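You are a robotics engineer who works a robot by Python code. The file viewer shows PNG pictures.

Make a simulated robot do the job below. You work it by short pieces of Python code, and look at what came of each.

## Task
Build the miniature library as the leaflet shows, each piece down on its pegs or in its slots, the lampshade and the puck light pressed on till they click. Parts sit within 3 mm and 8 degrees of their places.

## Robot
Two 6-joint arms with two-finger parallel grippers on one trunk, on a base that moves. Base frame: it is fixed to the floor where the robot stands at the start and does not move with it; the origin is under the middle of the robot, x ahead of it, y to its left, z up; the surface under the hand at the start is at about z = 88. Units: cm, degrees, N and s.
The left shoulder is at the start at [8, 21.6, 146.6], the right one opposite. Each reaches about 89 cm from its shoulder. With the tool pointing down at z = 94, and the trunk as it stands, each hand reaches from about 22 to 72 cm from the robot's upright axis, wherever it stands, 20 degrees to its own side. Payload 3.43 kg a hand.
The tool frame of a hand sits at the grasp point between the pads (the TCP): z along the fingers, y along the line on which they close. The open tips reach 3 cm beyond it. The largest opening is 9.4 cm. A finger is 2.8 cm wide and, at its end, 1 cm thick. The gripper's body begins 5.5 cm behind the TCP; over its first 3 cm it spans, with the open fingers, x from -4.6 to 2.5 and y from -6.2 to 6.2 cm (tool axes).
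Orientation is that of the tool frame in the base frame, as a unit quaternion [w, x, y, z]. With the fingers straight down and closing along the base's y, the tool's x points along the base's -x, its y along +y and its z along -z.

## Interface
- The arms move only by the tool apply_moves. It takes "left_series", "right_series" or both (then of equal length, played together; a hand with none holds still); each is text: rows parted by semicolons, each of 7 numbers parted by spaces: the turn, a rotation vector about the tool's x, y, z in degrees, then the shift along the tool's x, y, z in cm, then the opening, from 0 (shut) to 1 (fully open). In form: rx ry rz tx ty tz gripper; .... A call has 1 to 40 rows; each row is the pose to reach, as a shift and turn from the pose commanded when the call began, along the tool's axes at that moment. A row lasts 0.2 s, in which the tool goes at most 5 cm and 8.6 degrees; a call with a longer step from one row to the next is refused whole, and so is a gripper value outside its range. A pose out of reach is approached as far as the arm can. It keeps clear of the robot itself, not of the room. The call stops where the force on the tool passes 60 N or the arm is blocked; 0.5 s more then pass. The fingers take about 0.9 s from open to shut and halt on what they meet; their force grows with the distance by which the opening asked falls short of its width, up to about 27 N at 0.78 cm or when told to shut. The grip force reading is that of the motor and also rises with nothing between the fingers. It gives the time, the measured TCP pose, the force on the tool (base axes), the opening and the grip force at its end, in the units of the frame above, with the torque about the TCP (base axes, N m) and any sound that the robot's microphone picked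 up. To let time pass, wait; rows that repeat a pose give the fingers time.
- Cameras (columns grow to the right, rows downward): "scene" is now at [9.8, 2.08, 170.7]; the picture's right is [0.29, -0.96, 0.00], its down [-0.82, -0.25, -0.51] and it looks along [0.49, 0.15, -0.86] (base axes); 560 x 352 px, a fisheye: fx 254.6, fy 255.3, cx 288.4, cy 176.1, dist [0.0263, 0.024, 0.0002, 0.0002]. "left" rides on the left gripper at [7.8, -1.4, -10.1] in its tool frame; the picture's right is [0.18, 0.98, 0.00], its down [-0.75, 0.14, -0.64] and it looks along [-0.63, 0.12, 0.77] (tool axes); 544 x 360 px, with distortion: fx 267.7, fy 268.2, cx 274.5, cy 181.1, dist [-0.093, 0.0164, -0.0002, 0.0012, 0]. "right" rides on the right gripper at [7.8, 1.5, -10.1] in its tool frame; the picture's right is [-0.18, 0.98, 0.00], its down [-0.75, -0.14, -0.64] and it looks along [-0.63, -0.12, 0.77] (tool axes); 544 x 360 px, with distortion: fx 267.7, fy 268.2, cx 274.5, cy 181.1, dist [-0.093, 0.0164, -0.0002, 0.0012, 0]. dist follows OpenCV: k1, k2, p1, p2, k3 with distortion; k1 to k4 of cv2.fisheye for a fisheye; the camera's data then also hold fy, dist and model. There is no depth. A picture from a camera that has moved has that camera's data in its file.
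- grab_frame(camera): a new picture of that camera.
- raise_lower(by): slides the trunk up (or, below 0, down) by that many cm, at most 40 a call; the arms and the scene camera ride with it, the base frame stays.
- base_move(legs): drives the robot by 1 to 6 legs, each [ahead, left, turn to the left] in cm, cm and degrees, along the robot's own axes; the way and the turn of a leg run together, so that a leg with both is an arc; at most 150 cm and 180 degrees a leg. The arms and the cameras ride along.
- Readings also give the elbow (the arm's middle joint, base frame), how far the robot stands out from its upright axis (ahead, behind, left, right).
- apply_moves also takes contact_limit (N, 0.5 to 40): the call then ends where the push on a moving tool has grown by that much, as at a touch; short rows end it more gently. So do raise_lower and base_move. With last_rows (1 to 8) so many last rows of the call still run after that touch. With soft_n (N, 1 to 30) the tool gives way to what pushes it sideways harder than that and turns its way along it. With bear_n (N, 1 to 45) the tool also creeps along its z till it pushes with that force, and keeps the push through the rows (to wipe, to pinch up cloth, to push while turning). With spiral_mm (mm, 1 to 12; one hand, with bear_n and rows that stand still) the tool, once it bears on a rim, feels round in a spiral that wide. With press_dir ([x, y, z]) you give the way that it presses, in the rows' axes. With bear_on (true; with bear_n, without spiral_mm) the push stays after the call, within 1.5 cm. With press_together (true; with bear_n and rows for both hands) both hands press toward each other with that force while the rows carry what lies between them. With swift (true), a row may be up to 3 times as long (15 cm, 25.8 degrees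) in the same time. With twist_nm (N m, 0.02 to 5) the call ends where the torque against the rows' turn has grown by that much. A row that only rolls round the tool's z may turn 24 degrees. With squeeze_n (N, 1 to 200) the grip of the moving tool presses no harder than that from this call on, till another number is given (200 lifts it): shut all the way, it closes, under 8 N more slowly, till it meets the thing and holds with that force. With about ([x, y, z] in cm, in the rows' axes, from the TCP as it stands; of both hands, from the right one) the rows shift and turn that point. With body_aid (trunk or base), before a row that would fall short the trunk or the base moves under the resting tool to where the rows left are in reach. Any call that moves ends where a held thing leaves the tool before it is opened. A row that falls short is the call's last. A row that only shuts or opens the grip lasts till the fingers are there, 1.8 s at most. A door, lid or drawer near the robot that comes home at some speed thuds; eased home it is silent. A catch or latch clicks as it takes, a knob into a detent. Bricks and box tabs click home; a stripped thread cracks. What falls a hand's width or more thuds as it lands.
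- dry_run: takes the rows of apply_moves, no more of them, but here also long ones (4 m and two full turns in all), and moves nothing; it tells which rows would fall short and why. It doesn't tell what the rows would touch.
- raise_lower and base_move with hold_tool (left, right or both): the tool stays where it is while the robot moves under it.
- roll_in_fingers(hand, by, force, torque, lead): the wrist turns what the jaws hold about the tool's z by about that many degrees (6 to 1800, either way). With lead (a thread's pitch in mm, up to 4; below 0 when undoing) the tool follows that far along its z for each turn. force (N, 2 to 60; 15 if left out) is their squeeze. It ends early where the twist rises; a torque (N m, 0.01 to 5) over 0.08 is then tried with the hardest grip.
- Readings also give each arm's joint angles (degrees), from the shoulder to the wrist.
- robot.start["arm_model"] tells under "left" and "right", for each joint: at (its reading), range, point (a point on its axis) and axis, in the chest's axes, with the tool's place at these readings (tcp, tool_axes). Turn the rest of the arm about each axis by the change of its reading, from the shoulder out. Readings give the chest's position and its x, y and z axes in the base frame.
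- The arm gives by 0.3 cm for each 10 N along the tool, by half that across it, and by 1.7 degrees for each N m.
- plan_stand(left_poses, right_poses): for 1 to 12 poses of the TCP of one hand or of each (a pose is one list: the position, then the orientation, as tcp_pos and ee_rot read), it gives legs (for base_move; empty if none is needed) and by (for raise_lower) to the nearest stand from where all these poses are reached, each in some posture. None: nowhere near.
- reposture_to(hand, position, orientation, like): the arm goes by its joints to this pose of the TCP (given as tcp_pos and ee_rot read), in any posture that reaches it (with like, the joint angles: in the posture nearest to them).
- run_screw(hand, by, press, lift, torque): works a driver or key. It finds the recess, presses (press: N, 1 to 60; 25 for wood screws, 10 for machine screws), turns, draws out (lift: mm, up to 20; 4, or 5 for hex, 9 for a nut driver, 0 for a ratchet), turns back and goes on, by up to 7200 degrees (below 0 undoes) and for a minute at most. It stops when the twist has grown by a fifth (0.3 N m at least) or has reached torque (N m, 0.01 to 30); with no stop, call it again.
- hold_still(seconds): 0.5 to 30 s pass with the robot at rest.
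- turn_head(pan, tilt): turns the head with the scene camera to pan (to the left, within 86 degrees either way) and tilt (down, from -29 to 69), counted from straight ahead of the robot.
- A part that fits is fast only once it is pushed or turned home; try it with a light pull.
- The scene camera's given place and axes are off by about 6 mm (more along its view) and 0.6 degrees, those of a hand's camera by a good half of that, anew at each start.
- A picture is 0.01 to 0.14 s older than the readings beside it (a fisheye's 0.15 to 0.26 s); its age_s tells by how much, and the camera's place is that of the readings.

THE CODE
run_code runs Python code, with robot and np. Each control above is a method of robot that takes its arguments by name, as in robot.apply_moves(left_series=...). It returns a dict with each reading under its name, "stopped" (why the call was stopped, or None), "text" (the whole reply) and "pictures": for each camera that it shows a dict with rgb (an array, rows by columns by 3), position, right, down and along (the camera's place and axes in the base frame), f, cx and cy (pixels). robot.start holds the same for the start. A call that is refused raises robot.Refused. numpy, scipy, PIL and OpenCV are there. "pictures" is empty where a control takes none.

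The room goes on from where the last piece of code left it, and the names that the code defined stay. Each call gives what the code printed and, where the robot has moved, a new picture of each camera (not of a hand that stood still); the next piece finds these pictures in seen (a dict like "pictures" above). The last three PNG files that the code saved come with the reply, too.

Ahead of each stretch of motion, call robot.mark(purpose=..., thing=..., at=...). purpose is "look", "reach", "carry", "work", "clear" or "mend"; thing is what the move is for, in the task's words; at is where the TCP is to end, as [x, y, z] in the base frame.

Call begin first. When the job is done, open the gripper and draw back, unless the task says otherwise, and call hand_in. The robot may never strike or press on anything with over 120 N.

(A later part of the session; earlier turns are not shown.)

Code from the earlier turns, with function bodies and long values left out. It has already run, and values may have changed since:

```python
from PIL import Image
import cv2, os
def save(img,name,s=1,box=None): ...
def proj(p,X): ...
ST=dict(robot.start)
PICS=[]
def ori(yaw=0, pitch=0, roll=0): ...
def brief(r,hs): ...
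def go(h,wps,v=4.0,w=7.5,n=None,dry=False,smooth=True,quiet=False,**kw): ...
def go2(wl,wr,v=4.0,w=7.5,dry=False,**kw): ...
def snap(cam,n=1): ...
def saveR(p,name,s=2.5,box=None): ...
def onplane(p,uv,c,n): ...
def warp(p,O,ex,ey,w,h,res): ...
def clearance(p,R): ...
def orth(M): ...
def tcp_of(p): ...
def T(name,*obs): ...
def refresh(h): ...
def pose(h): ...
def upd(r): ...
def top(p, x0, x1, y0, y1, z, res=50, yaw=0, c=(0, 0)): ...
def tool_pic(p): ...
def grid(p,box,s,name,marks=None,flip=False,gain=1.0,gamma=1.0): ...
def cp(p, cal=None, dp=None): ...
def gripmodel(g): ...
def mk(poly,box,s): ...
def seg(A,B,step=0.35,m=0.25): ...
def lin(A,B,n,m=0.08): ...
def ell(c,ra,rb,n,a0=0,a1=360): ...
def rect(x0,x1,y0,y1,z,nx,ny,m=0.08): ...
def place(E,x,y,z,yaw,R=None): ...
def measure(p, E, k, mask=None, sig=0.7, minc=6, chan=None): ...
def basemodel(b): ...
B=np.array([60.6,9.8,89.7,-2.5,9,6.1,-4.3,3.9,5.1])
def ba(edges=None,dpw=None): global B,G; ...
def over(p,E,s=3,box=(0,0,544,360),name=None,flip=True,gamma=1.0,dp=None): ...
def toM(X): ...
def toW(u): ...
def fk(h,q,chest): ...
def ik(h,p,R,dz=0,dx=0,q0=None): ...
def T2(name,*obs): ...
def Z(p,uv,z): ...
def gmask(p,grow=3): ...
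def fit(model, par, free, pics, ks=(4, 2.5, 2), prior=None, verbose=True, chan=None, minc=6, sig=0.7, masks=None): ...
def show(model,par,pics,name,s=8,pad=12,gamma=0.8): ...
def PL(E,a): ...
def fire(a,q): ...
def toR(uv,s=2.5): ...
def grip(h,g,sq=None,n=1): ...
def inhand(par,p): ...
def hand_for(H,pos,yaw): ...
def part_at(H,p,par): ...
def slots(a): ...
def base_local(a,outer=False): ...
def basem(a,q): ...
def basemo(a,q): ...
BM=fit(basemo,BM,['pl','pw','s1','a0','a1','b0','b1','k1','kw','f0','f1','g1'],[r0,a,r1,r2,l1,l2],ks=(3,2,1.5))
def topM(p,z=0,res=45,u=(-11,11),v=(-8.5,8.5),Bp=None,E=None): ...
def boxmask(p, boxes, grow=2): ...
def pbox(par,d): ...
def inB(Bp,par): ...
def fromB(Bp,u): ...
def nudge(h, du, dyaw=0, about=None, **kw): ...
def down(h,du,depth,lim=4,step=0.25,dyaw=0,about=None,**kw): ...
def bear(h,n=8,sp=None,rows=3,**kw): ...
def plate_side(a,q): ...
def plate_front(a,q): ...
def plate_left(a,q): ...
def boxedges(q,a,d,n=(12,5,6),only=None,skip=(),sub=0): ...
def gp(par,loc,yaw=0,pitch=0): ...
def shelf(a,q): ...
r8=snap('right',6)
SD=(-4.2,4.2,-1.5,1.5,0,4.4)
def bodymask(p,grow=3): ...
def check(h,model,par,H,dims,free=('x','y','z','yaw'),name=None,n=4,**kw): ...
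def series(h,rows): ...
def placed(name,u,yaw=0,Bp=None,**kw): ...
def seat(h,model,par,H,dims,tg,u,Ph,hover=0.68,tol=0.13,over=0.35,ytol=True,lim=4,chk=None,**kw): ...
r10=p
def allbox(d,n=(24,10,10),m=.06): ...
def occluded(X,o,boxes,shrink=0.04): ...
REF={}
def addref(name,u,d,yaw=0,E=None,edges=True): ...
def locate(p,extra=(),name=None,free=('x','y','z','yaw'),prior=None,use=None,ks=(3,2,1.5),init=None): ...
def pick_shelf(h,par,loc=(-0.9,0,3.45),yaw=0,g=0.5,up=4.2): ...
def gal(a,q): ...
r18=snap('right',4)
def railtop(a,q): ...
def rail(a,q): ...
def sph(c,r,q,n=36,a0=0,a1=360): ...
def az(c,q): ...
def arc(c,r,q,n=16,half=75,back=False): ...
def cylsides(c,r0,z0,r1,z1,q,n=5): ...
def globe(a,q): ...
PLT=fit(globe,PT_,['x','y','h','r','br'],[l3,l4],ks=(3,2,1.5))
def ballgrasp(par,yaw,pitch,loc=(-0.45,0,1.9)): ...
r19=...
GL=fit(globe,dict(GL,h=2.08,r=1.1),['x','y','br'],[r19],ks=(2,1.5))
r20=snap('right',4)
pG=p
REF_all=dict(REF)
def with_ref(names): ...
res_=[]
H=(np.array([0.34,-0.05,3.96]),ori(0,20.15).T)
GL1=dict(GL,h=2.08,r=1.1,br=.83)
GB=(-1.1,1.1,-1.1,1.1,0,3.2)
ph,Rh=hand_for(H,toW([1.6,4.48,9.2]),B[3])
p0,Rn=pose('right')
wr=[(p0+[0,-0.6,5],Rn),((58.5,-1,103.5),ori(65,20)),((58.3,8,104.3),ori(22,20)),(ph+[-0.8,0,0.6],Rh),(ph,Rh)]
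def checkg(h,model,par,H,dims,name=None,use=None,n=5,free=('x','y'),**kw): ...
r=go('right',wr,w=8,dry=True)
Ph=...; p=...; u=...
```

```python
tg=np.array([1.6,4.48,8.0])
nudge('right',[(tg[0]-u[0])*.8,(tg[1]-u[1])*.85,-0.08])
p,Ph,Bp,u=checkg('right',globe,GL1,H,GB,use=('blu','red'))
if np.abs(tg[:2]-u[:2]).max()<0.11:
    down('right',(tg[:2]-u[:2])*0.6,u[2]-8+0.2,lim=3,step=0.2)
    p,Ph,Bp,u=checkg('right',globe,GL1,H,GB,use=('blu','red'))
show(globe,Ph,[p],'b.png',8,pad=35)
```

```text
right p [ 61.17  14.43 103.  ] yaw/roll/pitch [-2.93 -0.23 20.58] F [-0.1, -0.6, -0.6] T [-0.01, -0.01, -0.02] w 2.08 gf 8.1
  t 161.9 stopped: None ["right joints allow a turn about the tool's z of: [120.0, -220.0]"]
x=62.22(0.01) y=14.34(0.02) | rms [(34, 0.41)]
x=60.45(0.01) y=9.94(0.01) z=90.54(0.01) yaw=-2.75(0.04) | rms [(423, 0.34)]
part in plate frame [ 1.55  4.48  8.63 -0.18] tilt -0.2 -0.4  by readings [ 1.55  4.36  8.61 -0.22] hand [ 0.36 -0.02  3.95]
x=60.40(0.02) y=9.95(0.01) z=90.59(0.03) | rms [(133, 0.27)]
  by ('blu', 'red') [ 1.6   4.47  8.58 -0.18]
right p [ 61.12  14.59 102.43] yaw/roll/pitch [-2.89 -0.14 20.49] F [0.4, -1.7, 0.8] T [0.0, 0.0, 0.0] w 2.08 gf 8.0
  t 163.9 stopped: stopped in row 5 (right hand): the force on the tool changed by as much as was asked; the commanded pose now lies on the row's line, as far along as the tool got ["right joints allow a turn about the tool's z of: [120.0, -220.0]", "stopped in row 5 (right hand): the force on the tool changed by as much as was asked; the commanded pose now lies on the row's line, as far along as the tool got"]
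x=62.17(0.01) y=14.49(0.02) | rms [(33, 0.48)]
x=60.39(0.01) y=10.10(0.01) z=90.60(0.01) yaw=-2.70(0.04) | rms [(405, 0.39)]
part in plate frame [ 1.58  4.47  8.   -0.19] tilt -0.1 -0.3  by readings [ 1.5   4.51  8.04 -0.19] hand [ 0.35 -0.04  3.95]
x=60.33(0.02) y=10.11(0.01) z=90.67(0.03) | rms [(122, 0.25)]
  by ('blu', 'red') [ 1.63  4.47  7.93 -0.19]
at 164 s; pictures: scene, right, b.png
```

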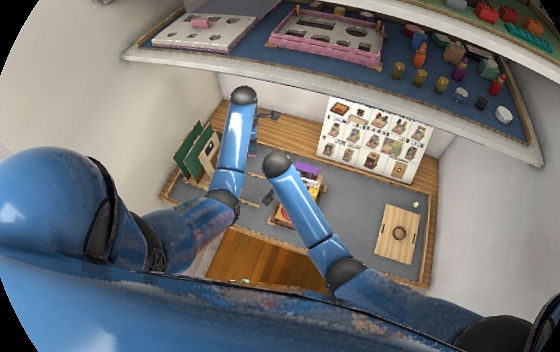

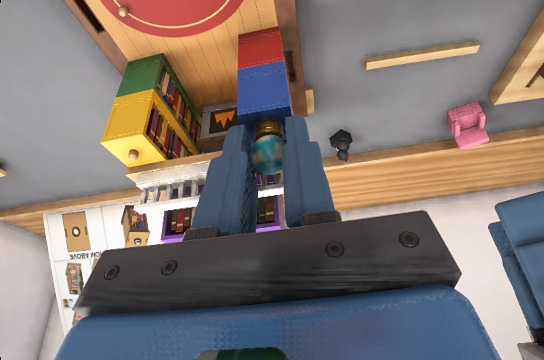

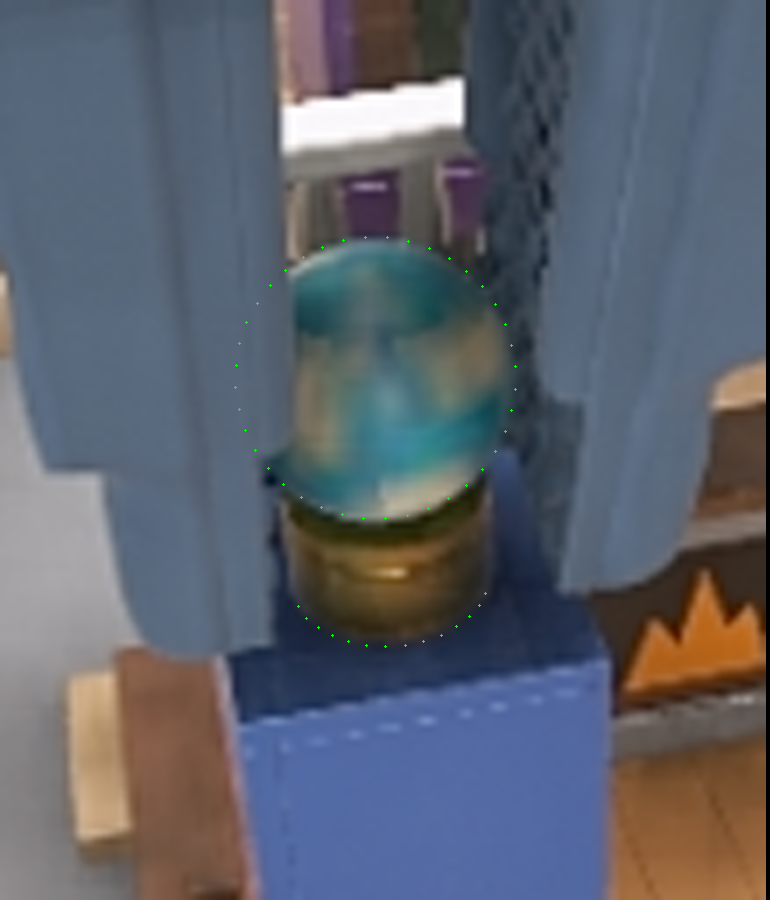

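```python
import inspect
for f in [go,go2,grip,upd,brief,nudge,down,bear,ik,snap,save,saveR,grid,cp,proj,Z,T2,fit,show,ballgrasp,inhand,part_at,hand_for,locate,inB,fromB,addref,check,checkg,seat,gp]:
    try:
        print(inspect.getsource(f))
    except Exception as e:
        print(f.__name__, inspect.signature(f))
print(pose('left'),pose('right'))
print(list(PICS.keys()))
```

```text
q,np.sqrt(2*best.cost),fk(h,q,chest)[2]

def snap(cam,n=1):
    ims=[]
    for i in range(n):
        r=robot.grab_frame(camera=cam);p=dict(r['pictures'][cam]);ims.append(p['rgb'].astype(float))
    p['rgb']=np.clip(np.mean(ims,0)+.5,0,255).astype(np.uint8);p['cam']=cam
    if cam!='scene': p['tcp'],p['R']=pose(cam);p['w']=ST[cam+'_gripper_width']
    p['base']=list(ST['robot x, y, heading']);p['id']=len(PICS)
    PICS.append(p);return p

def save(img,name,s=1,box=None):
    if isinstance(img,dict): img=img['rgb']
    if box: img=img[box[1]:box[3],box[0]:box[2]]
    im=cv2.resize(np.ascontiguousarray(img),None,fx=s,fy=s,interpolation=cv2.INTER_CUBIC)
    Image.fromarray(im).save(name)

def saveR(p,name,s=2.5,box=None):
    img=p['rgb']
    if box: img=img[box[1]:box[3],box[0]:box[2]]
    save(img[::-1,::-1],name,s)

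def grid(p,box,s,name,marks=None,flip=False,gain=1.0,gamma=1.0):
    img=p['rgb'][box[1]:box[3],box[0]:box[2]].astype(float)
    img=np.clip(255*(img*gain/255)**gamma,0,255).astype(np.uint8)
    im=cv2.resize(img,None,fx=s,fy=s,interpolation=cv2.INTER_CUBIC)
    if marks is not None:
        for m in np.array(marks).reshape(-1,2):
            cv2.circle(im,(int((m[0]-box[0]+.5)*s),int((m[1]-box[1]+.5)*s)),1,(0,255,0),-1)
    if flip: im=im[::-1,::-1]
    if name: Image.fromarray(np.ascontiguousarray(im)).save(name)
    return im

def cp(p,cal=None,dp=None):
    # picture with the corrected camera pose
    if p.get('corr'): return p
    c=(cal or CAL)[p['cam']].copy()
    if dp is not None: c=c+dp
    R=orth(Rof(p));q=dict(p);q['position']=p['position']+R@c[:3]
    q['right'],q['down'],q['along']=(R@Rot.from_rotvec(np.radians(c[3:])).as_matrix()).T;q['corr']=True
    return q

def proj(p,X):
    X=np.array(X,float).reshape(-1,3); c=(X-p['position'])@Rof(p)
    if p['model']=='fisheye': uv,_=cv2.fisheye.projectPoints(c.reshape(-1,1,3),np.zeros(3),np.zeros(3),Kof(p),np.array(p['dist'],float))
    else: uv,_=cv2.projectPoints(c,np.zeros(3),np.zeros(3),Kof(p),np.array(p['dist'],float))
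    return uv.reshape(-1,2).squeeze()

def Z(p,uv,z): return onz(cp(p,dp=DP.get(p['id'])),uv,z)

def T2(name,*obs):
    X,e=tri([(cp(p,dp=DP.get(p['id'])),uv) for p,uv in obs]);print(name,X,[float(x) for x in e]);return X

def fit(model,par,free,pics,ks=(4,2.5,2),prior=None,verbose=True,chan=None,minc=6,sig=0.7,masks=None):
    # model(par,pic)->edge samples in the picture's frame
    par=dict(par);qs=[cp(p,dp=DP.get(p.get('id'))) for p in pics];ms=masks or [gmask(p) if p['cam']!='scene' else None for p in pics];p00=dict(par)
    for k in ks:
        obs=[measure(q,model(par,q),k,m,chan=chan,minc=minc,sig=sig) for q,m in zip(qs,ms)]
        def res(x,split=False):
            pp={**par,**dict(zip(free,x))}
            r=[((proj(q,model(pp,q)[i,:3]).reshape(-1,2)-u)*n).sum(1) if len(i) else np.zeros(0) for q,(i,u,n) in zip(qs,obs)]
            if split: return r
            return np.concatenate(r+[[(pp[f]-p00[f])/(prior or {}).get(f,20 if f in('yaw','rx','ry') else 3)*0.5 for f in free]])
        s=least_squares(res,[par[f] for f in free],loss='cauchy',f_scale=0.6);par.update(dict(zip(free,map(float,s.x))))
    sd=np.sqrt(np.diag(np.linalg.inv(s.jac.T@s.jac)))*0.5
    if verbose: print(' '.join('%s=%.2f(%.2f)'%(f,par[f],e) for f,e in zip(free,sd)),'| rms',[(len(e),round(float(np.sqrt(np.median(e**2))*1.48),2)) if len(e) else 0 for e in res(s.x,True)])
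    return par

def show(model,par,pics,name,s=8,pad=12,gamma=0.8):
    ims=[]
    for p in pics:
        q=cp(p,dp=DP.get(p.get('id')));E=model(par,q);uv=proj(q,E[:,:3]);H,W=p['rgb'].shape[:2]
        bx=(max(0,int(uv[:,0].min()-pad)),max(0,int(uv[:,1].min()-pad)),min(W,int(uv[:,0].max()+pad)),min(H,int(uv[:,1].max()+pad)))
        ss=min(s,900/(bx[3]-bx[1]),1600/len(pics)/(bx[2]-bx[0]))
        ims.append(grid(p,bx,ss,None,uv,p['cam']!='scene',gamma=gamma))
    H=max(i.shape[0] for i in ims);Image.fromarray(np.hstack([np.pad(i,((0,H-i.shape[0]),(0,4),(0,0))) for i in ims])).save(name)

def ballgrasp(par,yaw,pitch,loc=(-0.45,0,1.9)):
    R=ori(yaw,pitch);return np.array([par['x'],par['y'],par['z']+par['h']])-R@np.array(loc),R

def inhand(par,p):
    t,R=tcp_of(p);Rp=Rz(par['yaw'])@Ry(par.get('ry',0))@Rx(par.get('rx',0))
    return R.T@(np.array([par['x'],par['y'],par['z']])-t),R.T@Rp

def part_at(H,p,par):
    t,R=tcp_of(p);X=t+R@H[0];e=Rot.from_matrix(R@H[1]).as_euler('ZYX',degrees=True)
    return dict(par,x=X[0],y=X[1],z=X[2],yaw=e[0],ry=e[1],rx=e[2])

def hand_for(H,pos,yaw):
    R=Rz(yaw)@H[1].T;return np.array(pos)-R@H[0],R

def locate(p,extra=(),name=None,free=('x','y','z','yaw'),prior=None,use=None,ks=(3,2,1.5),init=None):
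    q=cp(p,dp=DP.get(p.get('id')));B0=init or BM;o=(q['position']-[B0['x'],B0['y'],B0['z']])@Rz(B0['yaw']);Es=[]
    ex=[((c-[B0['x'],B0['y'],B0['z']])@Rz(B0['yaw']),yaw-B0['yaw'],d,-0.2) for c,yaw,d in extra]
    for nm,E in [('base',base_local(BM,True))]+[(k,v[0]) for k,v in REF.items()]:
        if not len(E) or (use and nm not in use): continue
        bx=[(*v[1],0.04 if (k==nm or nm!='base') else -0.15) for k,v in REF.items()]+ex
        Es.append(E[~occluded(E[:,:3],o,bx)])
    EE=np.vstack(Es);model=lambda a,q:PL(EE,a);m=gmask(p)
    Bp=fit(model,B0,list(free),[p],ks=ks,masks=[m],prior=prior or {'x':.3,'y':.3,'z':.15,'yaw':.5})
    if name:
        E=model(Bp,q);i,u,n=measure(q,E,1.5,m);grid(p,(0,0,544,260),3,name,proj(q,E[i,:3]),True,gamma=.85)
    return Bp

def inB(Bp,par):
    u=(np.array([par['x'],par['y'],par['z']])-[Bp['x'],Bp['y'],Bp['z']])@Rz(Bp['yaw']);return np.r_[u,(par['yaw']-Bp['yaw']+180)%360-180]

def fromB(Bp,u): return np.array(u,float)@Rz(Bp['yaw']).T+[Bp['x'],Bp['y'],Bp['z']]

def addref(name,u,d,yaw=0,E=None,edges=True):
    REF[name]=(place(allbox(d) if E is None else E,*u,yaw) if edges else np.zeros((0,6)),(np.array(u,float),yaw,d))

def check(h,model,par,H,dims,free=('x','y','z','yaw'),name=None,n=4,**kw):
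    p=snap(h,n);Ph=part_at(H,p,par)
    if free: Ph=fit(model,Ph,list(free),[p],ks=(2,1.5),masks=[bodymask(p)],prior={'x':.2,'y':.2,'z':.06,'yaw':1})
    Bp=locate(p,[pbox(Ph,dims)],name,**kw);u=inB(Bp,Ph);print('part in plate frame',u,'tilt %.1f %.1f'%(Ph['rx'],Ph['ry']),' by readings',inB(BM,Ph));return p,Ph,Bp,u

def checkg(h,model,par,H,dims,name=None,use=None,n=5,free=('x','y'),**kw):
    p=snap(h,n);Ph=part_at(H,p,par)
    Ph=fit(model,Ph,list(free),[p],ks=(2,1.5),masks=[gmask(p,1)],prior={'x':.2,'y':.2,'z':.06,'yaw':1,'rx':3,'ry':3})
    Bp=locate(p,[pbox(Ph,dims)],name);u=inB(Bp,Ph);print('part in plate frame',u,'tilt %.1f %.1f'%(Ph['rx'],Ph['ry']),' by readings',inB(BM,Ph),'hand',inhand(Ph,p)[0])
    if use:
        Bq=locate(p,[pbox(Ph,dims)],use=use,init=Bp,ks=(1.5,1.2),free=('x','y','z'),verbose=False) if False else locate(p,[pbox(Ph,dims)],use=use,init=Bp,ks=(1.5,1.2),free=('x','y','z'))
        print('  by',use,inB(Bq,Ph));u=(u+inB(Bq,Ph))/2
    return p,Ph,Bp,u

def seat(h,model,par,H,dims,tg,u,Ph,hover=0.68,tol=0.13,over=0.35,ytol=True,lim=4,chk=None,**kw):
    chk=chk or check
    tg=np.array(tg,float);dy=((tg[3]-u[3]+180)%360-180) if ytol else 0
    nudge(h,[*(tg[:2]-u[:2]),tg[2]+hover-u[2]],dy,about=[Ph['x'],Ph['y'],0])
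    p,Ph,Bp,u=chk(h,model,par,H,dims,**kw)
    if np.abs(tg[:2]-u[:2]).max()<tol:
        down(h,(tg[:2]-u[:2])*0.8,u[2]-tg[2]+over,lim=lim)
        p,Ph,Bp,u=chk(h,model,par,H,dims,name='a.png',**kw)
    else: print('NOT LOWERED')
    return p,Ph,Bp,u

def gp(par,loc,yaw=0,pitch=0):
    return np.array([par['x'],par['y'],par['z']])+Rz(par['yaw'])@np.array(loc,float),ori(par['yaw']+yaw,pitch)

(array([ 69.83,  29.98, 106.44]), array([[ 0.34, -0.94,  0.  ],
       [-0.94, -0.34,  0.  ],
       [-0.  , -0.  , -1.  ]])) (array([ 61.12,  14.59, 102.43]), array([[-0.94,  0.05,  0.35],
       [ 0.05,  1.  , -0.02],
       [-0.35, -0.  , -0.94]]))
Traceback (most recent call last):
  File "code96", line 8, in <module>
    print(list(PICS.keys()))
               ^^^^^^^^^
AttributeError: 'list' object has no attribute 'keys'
at 164 s; pictures: none, as the robot has not moved
```

```python
s=snap('scene',4);save(s,'a.png',2.5)
pl=snap('left',4);saveR(pl,'b.png',2.5)
pr=snap('right',3);saveR(pr,'c.png',2.5)
print(ST.keys())
```

```text
dict_keys(['stopped', 'text', 'clock', 'left_tcp_pos', 'left_ee_rot', 'left_contact_force', 'left_wrist_torque', 'left_gripper_width', 'left_grip_force', 'left_joint angles', 'left_elbow', 'right_tcp_pos', 'right_ee_rot', 'right_contact_force', 'right_wrist_torque', 'right_gripper_width', 'right_grip_force', 'right_joint angles', 'right_elbow', 'trunk travel left (down, up)', 'robot x, y, heading', 'stands out', 'chest position', 'chest axes', 'head pan, tilt', 'pictures', 'arm_model', "right joints allow a turn about the tool's z of", "left joints allow a turn about the tool's z of", 'left_mean force', 'right_mean force', 'stopped in row 5 (left hand)', 'the left tool went since the first touch', 'stopped in row 3 (left hand)', 'stopped in row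 5 (right hand)', 'stopped in row 4 (right hand)', 'stopped in row 4 (left hand)', 'stopped in row 6 (right hand)'])
at 164 s; pictures: a.png, b.png, c.png
```

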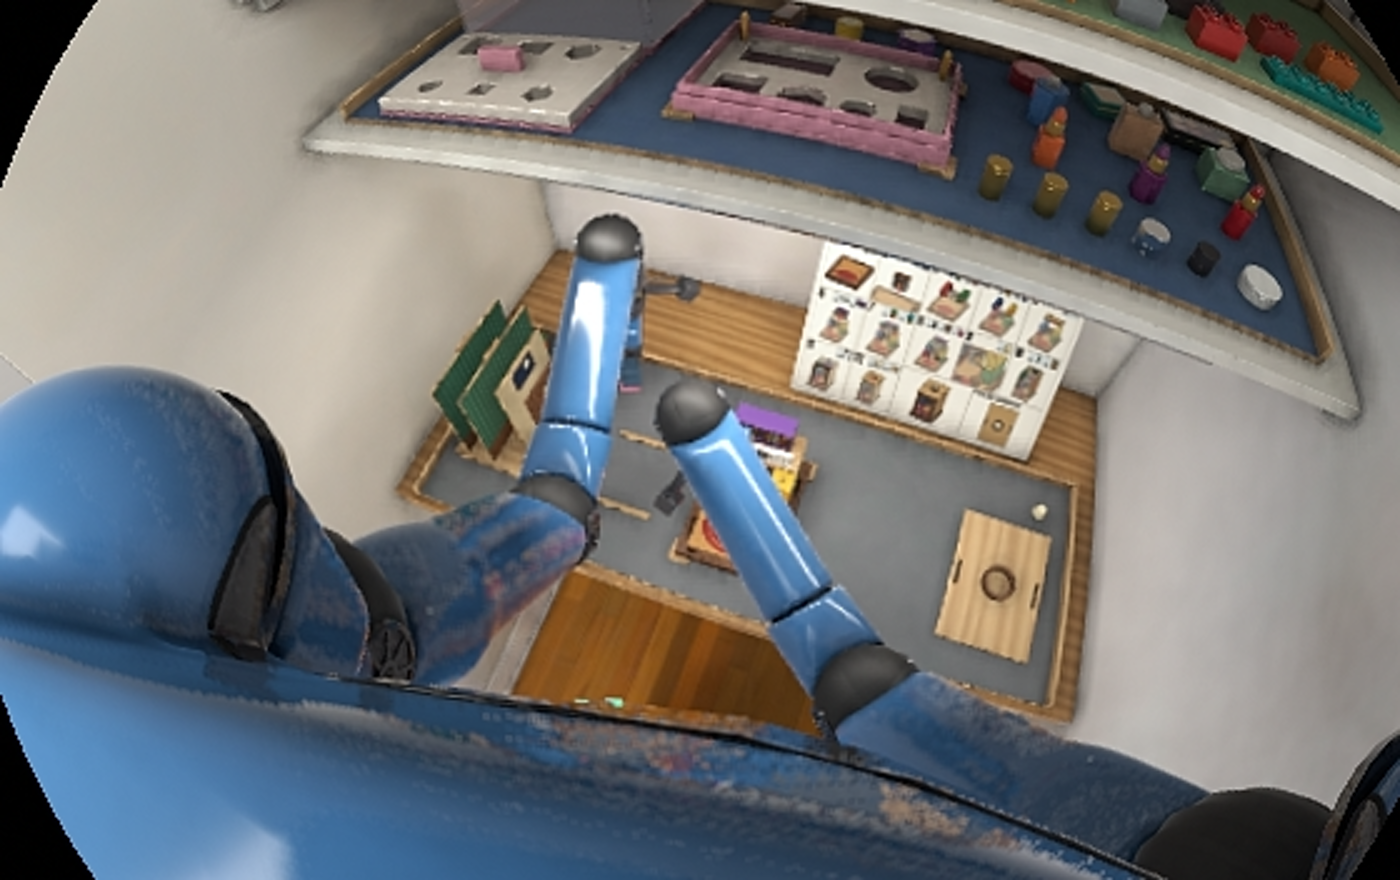

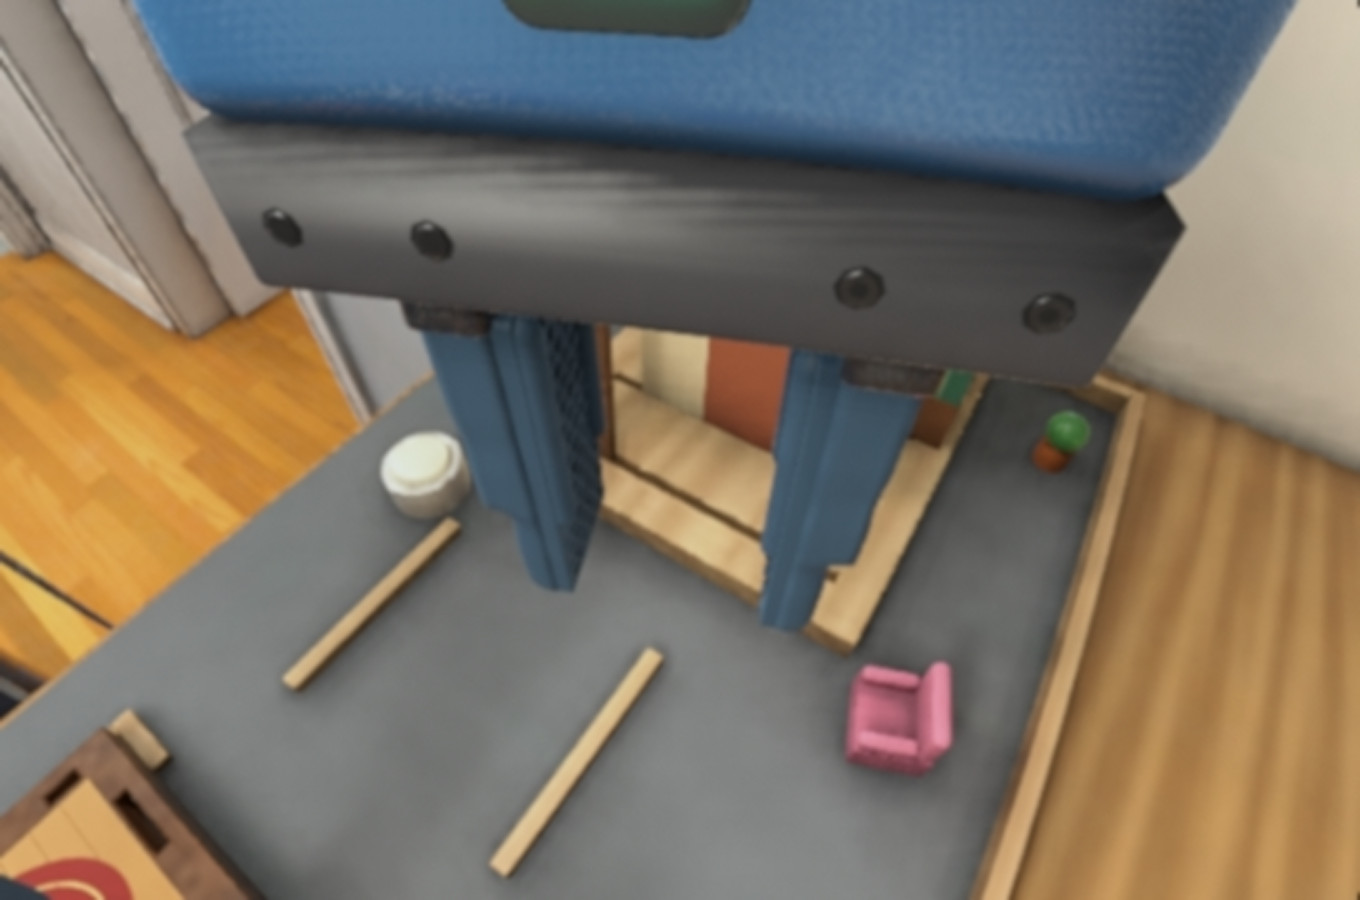

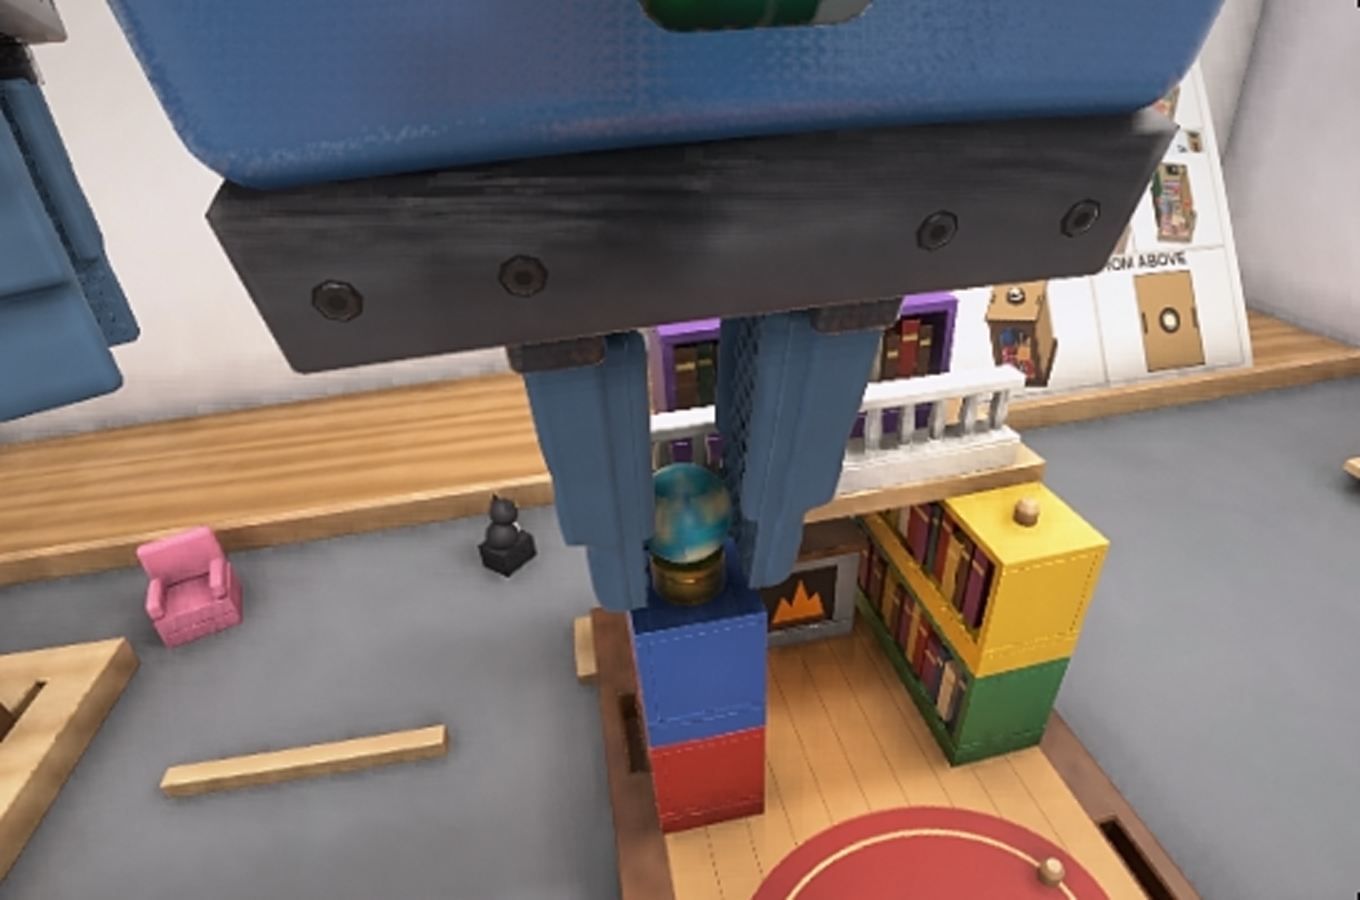

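```python
sc=[p for p in PICS if p['cam']=='scene']
for p in sc: print(p['id'],p['base'],np.round(p['position'],1),np.round(p['along'],2))
ims=[cv2.resize(p['rgb'],None,fx=1.4,fy=1.4) for p in sc[:4]]
while len(ims)<4: ims.append(ims[0]*0)
Image.fromarray(np.vstack([np.hstack(ims[:2]),np.hstack(ims[2:4])])).save('a.png')
grid(pl,(380,180,544,360),6,'b.png',flip=True)
for yaw in (180,160,140):
  for pit in (20,15):
    P_,R_=ballgrasp(PLT,yaw,pit)
    for dx,dy,dz in [(0,0,-15),(4,8,-15),(8,8,-10),(8,12,-10),(12,8,-5),(12,8,0)]:
        q,e,pts=ik('left',P_-[0,dy,0],R_,dz,dx);print(yaw,pit,(dx,dy,dz),round(e,2),np.round(q))
```

```text
0 [0.08, 0.12, 0.0] [  9.8   2.1 170.7] [ 0.49  0.15 -0.86]
4 [0.08, 0.12, 0.0] [  9.8   2.1 170.7] [ 0.49  0.15 -0.86]
6 [0.08, 0.12, 0.0] [  9.8   2.1 170.7] [ 0.49  0.15 -0.86]
8 [0.08, 0.12, 0.0] [  9.8   2.1 170.7] [ 0.49  0.15 -0.86]
10 [11.8, -0.16, -0.1] [ 21.3   2.1 170.7] [ 0.49  0.15 -0.86]
13 [11.81, -0.16, -0.1] [ 21.4   2.  170.7] [ 0.49  0.15 -0.86]
15 [11.81, -0.16, -0.1] [ 21.4   2.1 170.7] [ 0.49  0.15 -0.86]
17 [11.81, -0.16, -0.1] [ 21.4   2.1 170.7] [ 0.49  0.15 -0.86]
18 [11.81, -0.16, -0.1] [ 21.4   2.1 170.7] [ 0.49  0.15 -0.86]
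24 [11.81, -0.16, -0.1] [ 21.4   2.1 161.7] [ 0.49  0.15 -0.86]
37 [11.8, -0.16, -0.1] [ 21.4   2.1 170.6] [ 0.49  0.15 -0.86]
83 [11.81, -0.16, -0.1] [ 21.5   2.1 174.6] [ 0.49  0.15 -0.86]
94 [11.81, -0.16, -0.1] [ 21.4   2.1 174.6] [ 0.49  0.15 -0.86]
180 20 (0, 0, -15) 7.63 [ 25.  66.   0.  12.  -8. -82. 155.]
180 20 (4, 8, -15) 3.09 [ 20.  65.   0.  12.  -7. -90. 160.]
180 20 (8, 8, -10) 1.93 [ 21.  60.   0.  12.  -7. -88. 159.]
180 20 (8, 12, -10) 1.06 [ 18.  60.   0.  12.  -6. -89. 163.]
180 20 (12, 8, -5) 1.15 [ 23.  55.   0.  12.  -8. -84. 159.]
180 20 (12, 8, 0) 2.96 [ 23.  52.   0.  12.  -8. -77. 159.]
180 15 (0, 0, -15) 6.4 [ 26.  66.   0.  12.  -6. -80. 155.]
180 15 (4, 8, -15) 1.81 [ 21.  65.   0.  12.  -5. -88. 160.]
180 15 (8, 8, -10) 0.65 [ 22.  60.   0.  12.  -6. -85. 159.]
180 15 (8, 12, -10) 0.0 [ 19.  55.   0.  24.  -5. -93. 162.]
180 15 (12, 8, -5) 0.0 [ 24.  52.   0.  21.  -6. -86. 158.]
180 15 (12, 8, 0) 1.71 [ 24.  51.   0.  12.  -6. -74. 158.]
160 20 (0, 0, -15) 6.59 [ 23.  66.   0.  12. -13. -80. 138.]
160 20 (4, 8, -15) 2.19 [ 18.  65.   0.  12. -12. -89. 143.]
160 20 (8, 8, -10) 1.02 [ 19.  60.   0.  12. -12. -86. 143.]
160 20 (8, 12, -10) 0.25 [ 16.  60.   0.  12. -12. -88. 146.]
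160 20 (12, 8, -5) 0.23 [ 21.  55.   0.  12. -13. -83. 143.]
160 20 (12, 8, 0) 2.08 [ 21.  51.   0.  12. -13. -75. 144.]
160 15 (0, 0, -15) 5.59 [ 24.  66.   0.  12. -10. -78. 137.]
160 15 (4, 8, -15) 1.09 [ 19.  65.   0.  12.  -9. -87. 142.]
160 15 (8, 8, -10) 0.0 [ 20.  57.   0.  19. -10. -87. 141.]
160 15 (8, 12, -10) 0.0 [ 17.  49.   0.  35.  -9. -96. 143.]
160 15 (12, 8, -5) 0.0 [ 22.  45.   0.  34. -10. -90. 139.]
160 15 (12, 8, 0) 1.01 [ 22.  51.   0.  12. -10. -73. 142.]
140 20 (0, 0, -15) 5.13 [ 22.  65.   0.  12. -17. -77. 120.]
140 20 (4, 8, -15) 0.83 [ 17.  64.   0.  12. -17. -87. 126.]
140 20 (8, 8, -10) 0.0 [ 18.  53.   0.  26. -17. -90. 124.]
140 20 (8, 12, -10) 0.0 [ 14.  48.   0.  36. -16. -96. 126.]
140 20 (12, 8, -5) 0.0 [ 19.  43.   0.  37. -17. -90. 123.]
140 20 (12, 8, 0) 0.81 [ 19.  50.   0.  12. -18. -73. 128.]
140 15 (0, 0, -15) 4.44 [ 23.  66.   0.  12. -13. -76. 119.]
140 15 (4, 8, -15) 0.02 [ 18.  65.   0.  12. -13. -85. 124.]
140 15 (8, 8, -10) 0.0 [ 19.  48.   0.  37. -13. -93. 121.]
140 15 (8, 12, -10) 0.0 [ 15.  44.   0.  45. -12. -97. 124.]
140 15 (12, 8, -5) 0.0 [ 20.  39.   0.  45. -13. -91. 120.]
140 15 (12, 8, 0) 0.0 [ 20.  49.   0.  15. -14. -72. 125.]
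at 164 s; pictures: a.png, b.png
```

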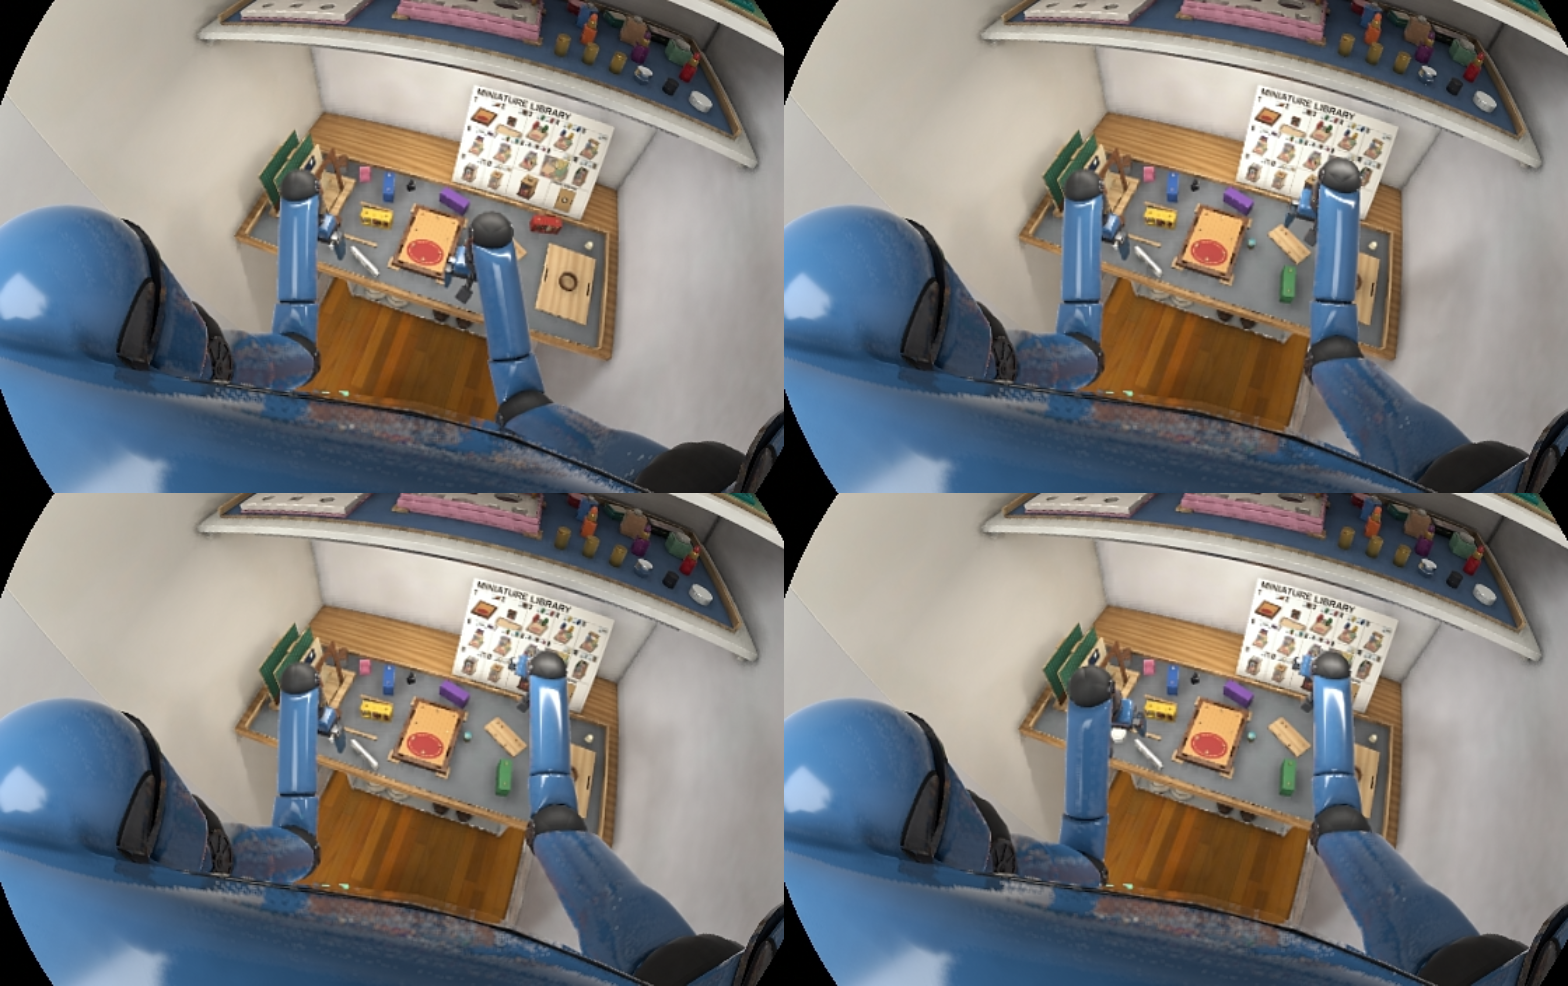

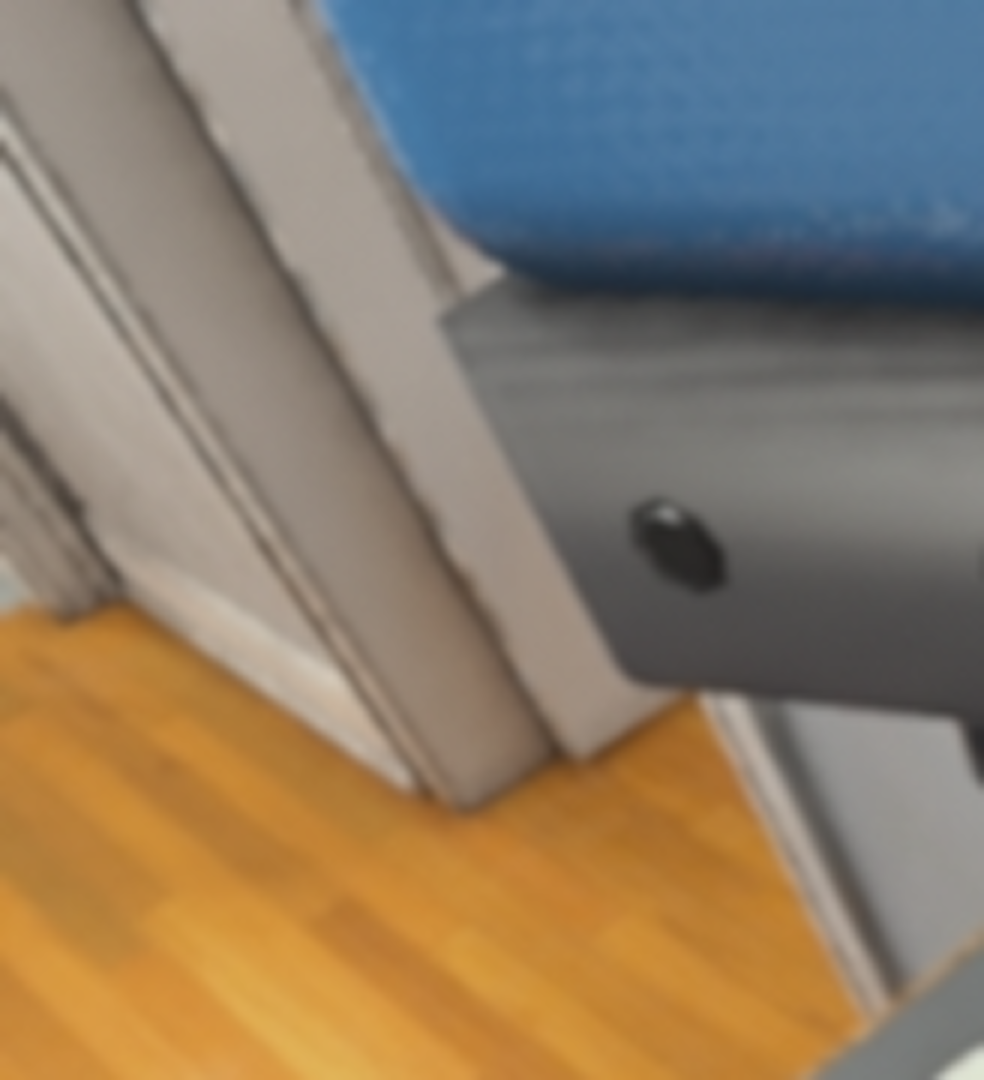

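```python
p0=PICS[4]
print('desk back-left corner',Z(p0,((1108-784)/1.4,113/1.4),88),'front-left',Z(p0,((1020-784)/1.4,240/1.4),88),'back right',Z(p0,((1402-784)/1.4,193/1.4),88),'front right',Z(p0,((1396-784)/1.4,358/1.4),88))
print('floor things',Z(p0,((1222-784)/1.4,322/1.4),0),Z(p0,((1140-784)/1.4,296/1.4),0),Z(p0,((1110-784)/1.4,300/1.4),0))
for h in('left','right'):
    q=np.array(ST[h+'_joint angles']);print(h,q);
    if len(q)==6: q=np.insert(q,2,0)
    print(np.round(fk(h,q,np.array(ST['chest position']))[2],1))
P_,R_=ballgrasp(PLT,180,20)
for dx,dy,dz in [(12,8,-10),(12,10,-10),(14,10,-8),(14,10,-10)]:
    q,e,pts=ik('left',P_-[0,dy,0],R_,dz,dx);print((dx,dy,dz),round(e,2),np.round(q));print(np.round(np.array(pts)+[0,dy,0],1))
```

```text
desk back-left corner [104.38  62.47  88.  ] front-left [44.94 64.36 88.  ] back right [ 98.89 -46.99  88.  ] front right [ 41.07 -44.23  88.  ]
floor things [70.53  2.67  0.  ] [71.75 47.09  0.  ] [64.72 61.42  0.  ]
left [   9.4   27.     0.    82.5    0.  -109.4  100.7]
[[ 19.6  21.5 160.7]
 [ 19.6  21.5 150.5]
 [ 24.4  22.3 140.9]
 [ 39.1  24.8 119.9]
 [ 49.7  26.5 119.8]
 [ 69.8  29.9 127.1]
 [ 69.8  29.9 120.1]]
right [-46.7  24.2   0.   77.3 -15.6 -88.1  48.2]
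[[ 19.6 -21.6 160.7]
 [ 19.6 -21.6 150.5]
 [ 22.6 -18.3 140.6]
 [ 32.1  -8.3 119. ]
 [ 39.4  -0.5 117.4]
 [ 53.9  14.9 121.7]
 [ 56.4  14.7 115.2]]
(12, 8, -10) 0.0 [ 23.  52.   0.  28.  -8. -99. 157.]
[[ 31.6  29.5 150.7]
 [ 31.6  29.5 140.5]
 [ 39.5  32.9 133.9]
 [ 60.   41.5 121.2]
 [ 68.6  45.1 115.7]
 [ 88.2  53.4 112. ]
 [ 85.8  53.4 105.5]]
(12, 10, -10) 0.0 [  21.   49.    0.   35.   -7. -102.  159.]
[[ 31.6  31.5 150.7]
 [ 31.6  31.5 140.5]
 [ 39.2  34.5 133.3]
 [ 59.2  42.2 119.3]
 [ 68.2  45.7 114.5]
 [ 88.2  53.4 112. ]
 [ 85.8  53.4 105.5]]
(14, 10, -8) 0.0 [  22.   43.    0.   41.   -7. -103.  158.]
[[ 33.6  31.5 152.7]
 [ 33.6  31.5 142.5]
 [ 40.5  34.3 134.7]
 [ 59.2  41.8 118.8]
 [ 68.3  45.4 114.1]
 [ 88.2  53.4 112. ]
 [ 85.8  53.4 105.5]]
(14, 10, -10) 0.0 [  22.   42.    0.   47.   -8. -108.  157.]
[[ 33.6  31.5 150.7]
 [ 33.6  31.5 140.5]
 [ 40.4  34.3 132.5]
 [ 58.8  41.6 116.3]
 [ 68.2  45.4 112.4]
 [ 88.2  53.4 112. ]
 [ 85.8  53.4 105.5]]
at 164 s; pictures: none, as the robot has not moved
```

```python
OBS={'shelf':(58,110,-50,65,139,143),'side':(56,74.8,49,56,88,107.4),'back':(58.5,71,39.5,46.5,88,107),'leaf':(84,102,-33,10,88,120)}
def bdist(P_,b):
    lo=np.array(b[0::2]);hi=np.array(b[1::2]);return np.linalg.norm(np.maximum(0,np.maximum(lo-P_,P_-hi)),axis=-1)
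def clear(h,p,R,dx=0,dy=0,dz=0,obs=None):
    q,e,pts=ik(h,np.array(p)-[0,dy,0],R,dz,dx);pts=np.array(pts)+[0,dy,0]
    S=np.vstack([np.linspace(pts[i],pts[j],15) for i,j in((1,3),(3,5),(5,6))])
    print(h,np.round(p,1),'err %.2f'%e,np.round(q),{k:round(float(bdist(S,b).min()),1) for k,b in (obs or OBS).items()})
Rp=ori(180,20)
clear('left',(69.8,30,110),Rp)
clear('left',(81.8,38,110),Rp,12,8,0)
for pp in [(81.8,38,100),(82.5,46,100),(82.8,53.4,98.5),P_]: clear('left',pp,Rp,12,8,-10)
Pp=fromB(BM,(1.6,-4.48,8.0))
for yw in(-2.7,10,20):
    pp,RR=ballgrasp(dict(PLT,x=Pp[0],y=Pp[1],z=Pp[2]+1),yw,20);clear('left',pp,RR,12,8,-10);clear('left',pp+[0,0,4],RR,12,8,-10)
clear('right',(55,-34,112),ori(0,20));clear('right',(67,-26,102),ori(0,20),12,8,-10)
```

```text
left [ 69.8  30.  110. ] err 3.39 [   8.   46.    0.   49.   -3. -115.  171.] {'shelf': 11.3, 'side': 22.9, 'back': 17.4, 'leaf': 21.5}
left [ 81.8  38.  110. ] err 3.39 [   8.   46.    0.   49.   -3. -115.  171.] {'shelf': 7.4, 'side': 22.1, 'back': 21.1, 'leaf': 28.0}
left [ 81.8  38.  100. ] err 3.39 [   8.   46.    0.   49.   -3. -115.  171.] {'shelf': 15.3, 'side': 16.5, 'back': 11.5, 'leaf': 27.0}
left [ 82.5  46.  100. ] err 1.31 [  16.   48.    0.   48.   -6. -115.  163.] {'shelf': 14.8, 'side': 13.3, 'back': 11.8, 'leaf': 33.1}
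left [82.8 53.4 98.5] err 0.00 [  22.   53.    0.   36.   -8. -108.  157.] {'shelf': 13.1, 'side': 12.4, 'back': 13.2, 'leaf': 38.0}
left [81.2 53.4 92.8] err 0.00 [ 23.  52.   0.  28.  -8. -99. 157.] {'shelf': 13.6, 'side': 8.6, 'back': 10.1, 'leaf': 38.4}
left [ 60.8   5.6 103.6] err 0.26 [ -47.    3.    0.  128.  -15. -115.   36.] {'shelf': 16.9, 'side': 31.3, 'back': 26.5, 'leaf': 27.9}
left [ 60.8   5.6 107.6] err 2.31 [ -47.    4.    0.  132.  -16. -115.   34.] {'shelf': 15.0, 'side': 31.3, 'back': 26.5, 'leaf': 28.5}
left [ 60.8   5.3 103.6] err 1.08 [ -49.    4.    0.  126.  -19. -115.   48.] {'shelf': 17.6, 'side': 31.5, 'back': 26.8, 'leaf': 28.1}
left [ 60.8   5.3 107.6] err 3.10 [ -49.    4.    0.  130.  -21. -115.   46.] {'shelf': 15.6, 'side': 31.6, 'back': 26.9, 'leaf': 28.7}
left [ 60.8   5.1 103.6] err 1.85 [ -50.    5.    0.  124.  -22. -115.   58.] {'shelf': 18.1, 'side': 31.7, 'back': 27.0, 'leaf': 28.0}
left [ 60.8   5.1 107.6] err 3.85 [ -50.    5.    0.  129.  -23. -115.   55.] {'shelf': 16.1, 'side': 31.7, 'back': 27.1, 'leaf': 28.6}
right [ 55 -34 112] err 0.00 [  24.    0.    0.  128.    8. -110.  -19.] {'shelf': 12.7, 'side': 79.6, 'back': 72.3, 'leaf': 34.0}
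right [ 67 -26 102] err 0.00 [  24.    0.    0.  128.    8. -110.  -19.] {'shelf': 17.7, 'side': 67.4, 'back': 59.4, 'leaf': 21.6}
at 164 s; pictures: none, as the robot has not moved
```

```python
for pit in (5,10):
    Rq=ori(180,pit)
    clear('left',(72,29,110),Rq);clear('left',(72,29,100),Rq,0,0,-10);clear('left',(78,33,100),Rq,6,4,-10);clear('left',(84,37,100),Rq,12,8,-10)
clear('left',(83.5,46,99.5),ori(180,15),12,8,-10)
print()
pp,RR=ballgrasp(dict(PLT,x=Pp[0],y=Pp[1],z=Pp[2]+1),-2.7,20)
for dz in(-5,0): clear('left',pp,RR,12,8,dz);clear('left',pp+[-2,0,4],RR,12,8,dz)
for dz in(-10,-5,0): clear('left',(80,30,108),ori(130,10),12,8,dz); clear('left',(70,20,110),ori(60,10),12,8,dz)
p,R=pose('right')
go2([((72,29,110),ori(180,8),0.42)],[(p-R[:,2]*5,R,0.36),((55,5,111),ori(0,20),0.36),((55,-34,112),ori(0,20),0.42)],dry=True)
```

```text
left [ 72  29 110] err 0.12 [   8.   35.    0.   76.   -1. -115.  172.] {'shelf': 8.6, 'side': 25.6, 'back': 19.6, 'leaf': 22.1}
left [ 72  29 100] err 0.12 [   8.   35.    0.   76.   -1. -115.  172.] {'shelf': 18.6, 'side': 20.9, 'back': 12.5, 'leaf': 21.6}
left [ 78  33 100] err 0.12 [   8.   35.    0.   76.   -1. -115.  172.] {'shelf': 18.6, 'side': 17.6, 'back': 12.3, 'leaf': 23.4}
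left [ 84  37 100] err 0.12 [   8.   35.    0.   76.   -1. -115.  172.] {'shelf': 18.6, 'side': 16.8, 'back': 9.1, 'leaf': 26.5}
left [ 72  29 110] err 1.02 [   8.   38.    0.   69.   -1. -115.  172.] {'shelf': 9.4, 'side': 25.1, 'back': 19.2, 'leaf': 21.4}
left [ 72  29 100] err 1.02 [   8.   38.    0.   69.   -1. -115.  172.] {'shelf': 19.4, 'side': 20.6, 'back': 12.5, 'leaf': 20.7}
left [ 78  33 100] err 1.02 [   8.   38.    0.   69.   -1. -115.  172.] {'shelf': 19.4, 'side': 17.8, 'back': 12.9, 'leaf': 23.1}
left [ 84  37 100] err 1.02 [   8.   38.    0.   69.   -1. -115.  172.] {'shelf': 18.2, 'side': 16.9, 'back': 9.9, 'leaf': 26.3}
left [83.5 46.  99.5] err 0.15 [  16.   44.    0.   57.   -5. -115.  163.] {'shelf': 16.4, 'side': 12.8, 'back': 10.2, 'leaf': 33.3}

left [ 60.8   5.6 103.6] err 0.00 [ -47.   -0.    0.  122.  -14. -107.   38.] {'shelf': 16.7, 'side': 31.2, 'back': 27.0, 'leaf': 27.8}
left [ 58.8   5.6 107.6] err 0.00 [ -50.    1.    0.  129.  -16. -115.   38.] {'shelf': 13.6, 'side': 31.4, 'back': 27.4, 'leaf': 29.8}
left [ 60.8   5.6 103.6] err 0.00 [-47.  -3.   0. 116. -14. -98.  40.] {'shelf': 16.7, 'side': 31.9, 'back': 28.1, 'leaf': 27.8}
left [ 58.8   5.6 107.6] err 0.00 [ -50.   -3.    0.  123.  -15. -106.   41.] {'shelf': 13.6, 'side': 31.9, 'back': 28.7, 'leaf': 29.8}
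left [ 80  30 108] err 6.95 [  -3.   26.    0.   98.  -11. -115.  127.] {'shelf': 14.8, 'side': 21.1, 'back': 12.7, 'leaf': 18.0}
left [ 70  20 110] err 7.29 [ -20.    8.    0.  127.  -14. -115.   70.] {'shelf': 13.9, 'side': 26.8, 'back': 19.7, 'leaf': 20.2}
left [ 80  30 108] err 4.18 [  -3.   26.    0.   91.  -10. -115.  128.] {'shelf': 13.1, 'side': 22.2, 'back': 14.8, 'leaf': 18.1}
left [ 70  20 110] err 4.70 [ -19.    7.    0.  121.  -13. -115.   72.] {'shelf': 11.9, 'side': 27.3, 'back': 20.9, 'leaf': 19.1}
left [ 80  30 108] err 1.20 [  -3.   26.    0.   84.   -8. -115.  129.] {'shelf': 11.5, 'side': 24.3, 'back': 18.0, 'leaf': 18.3}
left [ 70  20 110] err 2.04 [ -19.    8.    0.  115.  -12. -115.   73.] {'shelf': 10.1, 'side': 28.4, 'back': 22.5, 'leaf': 18.1}
16 left hand would fall short: row 13, 14, 15, 16 (row 13: joint 5 at its end (1 is at the shoulder); short by 0.3 cm and 2.0 degrees; no clear posture reaches the last pose from here; it does with the base 0.0 cm ahead and -10.0 to the left; it does with the tool turned by [11.0, -11.0, -1.0] degrees about the base axes; with body_aid the robot looks for a place from which the rows are in reach)
at 164 s; pictures: scene
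```

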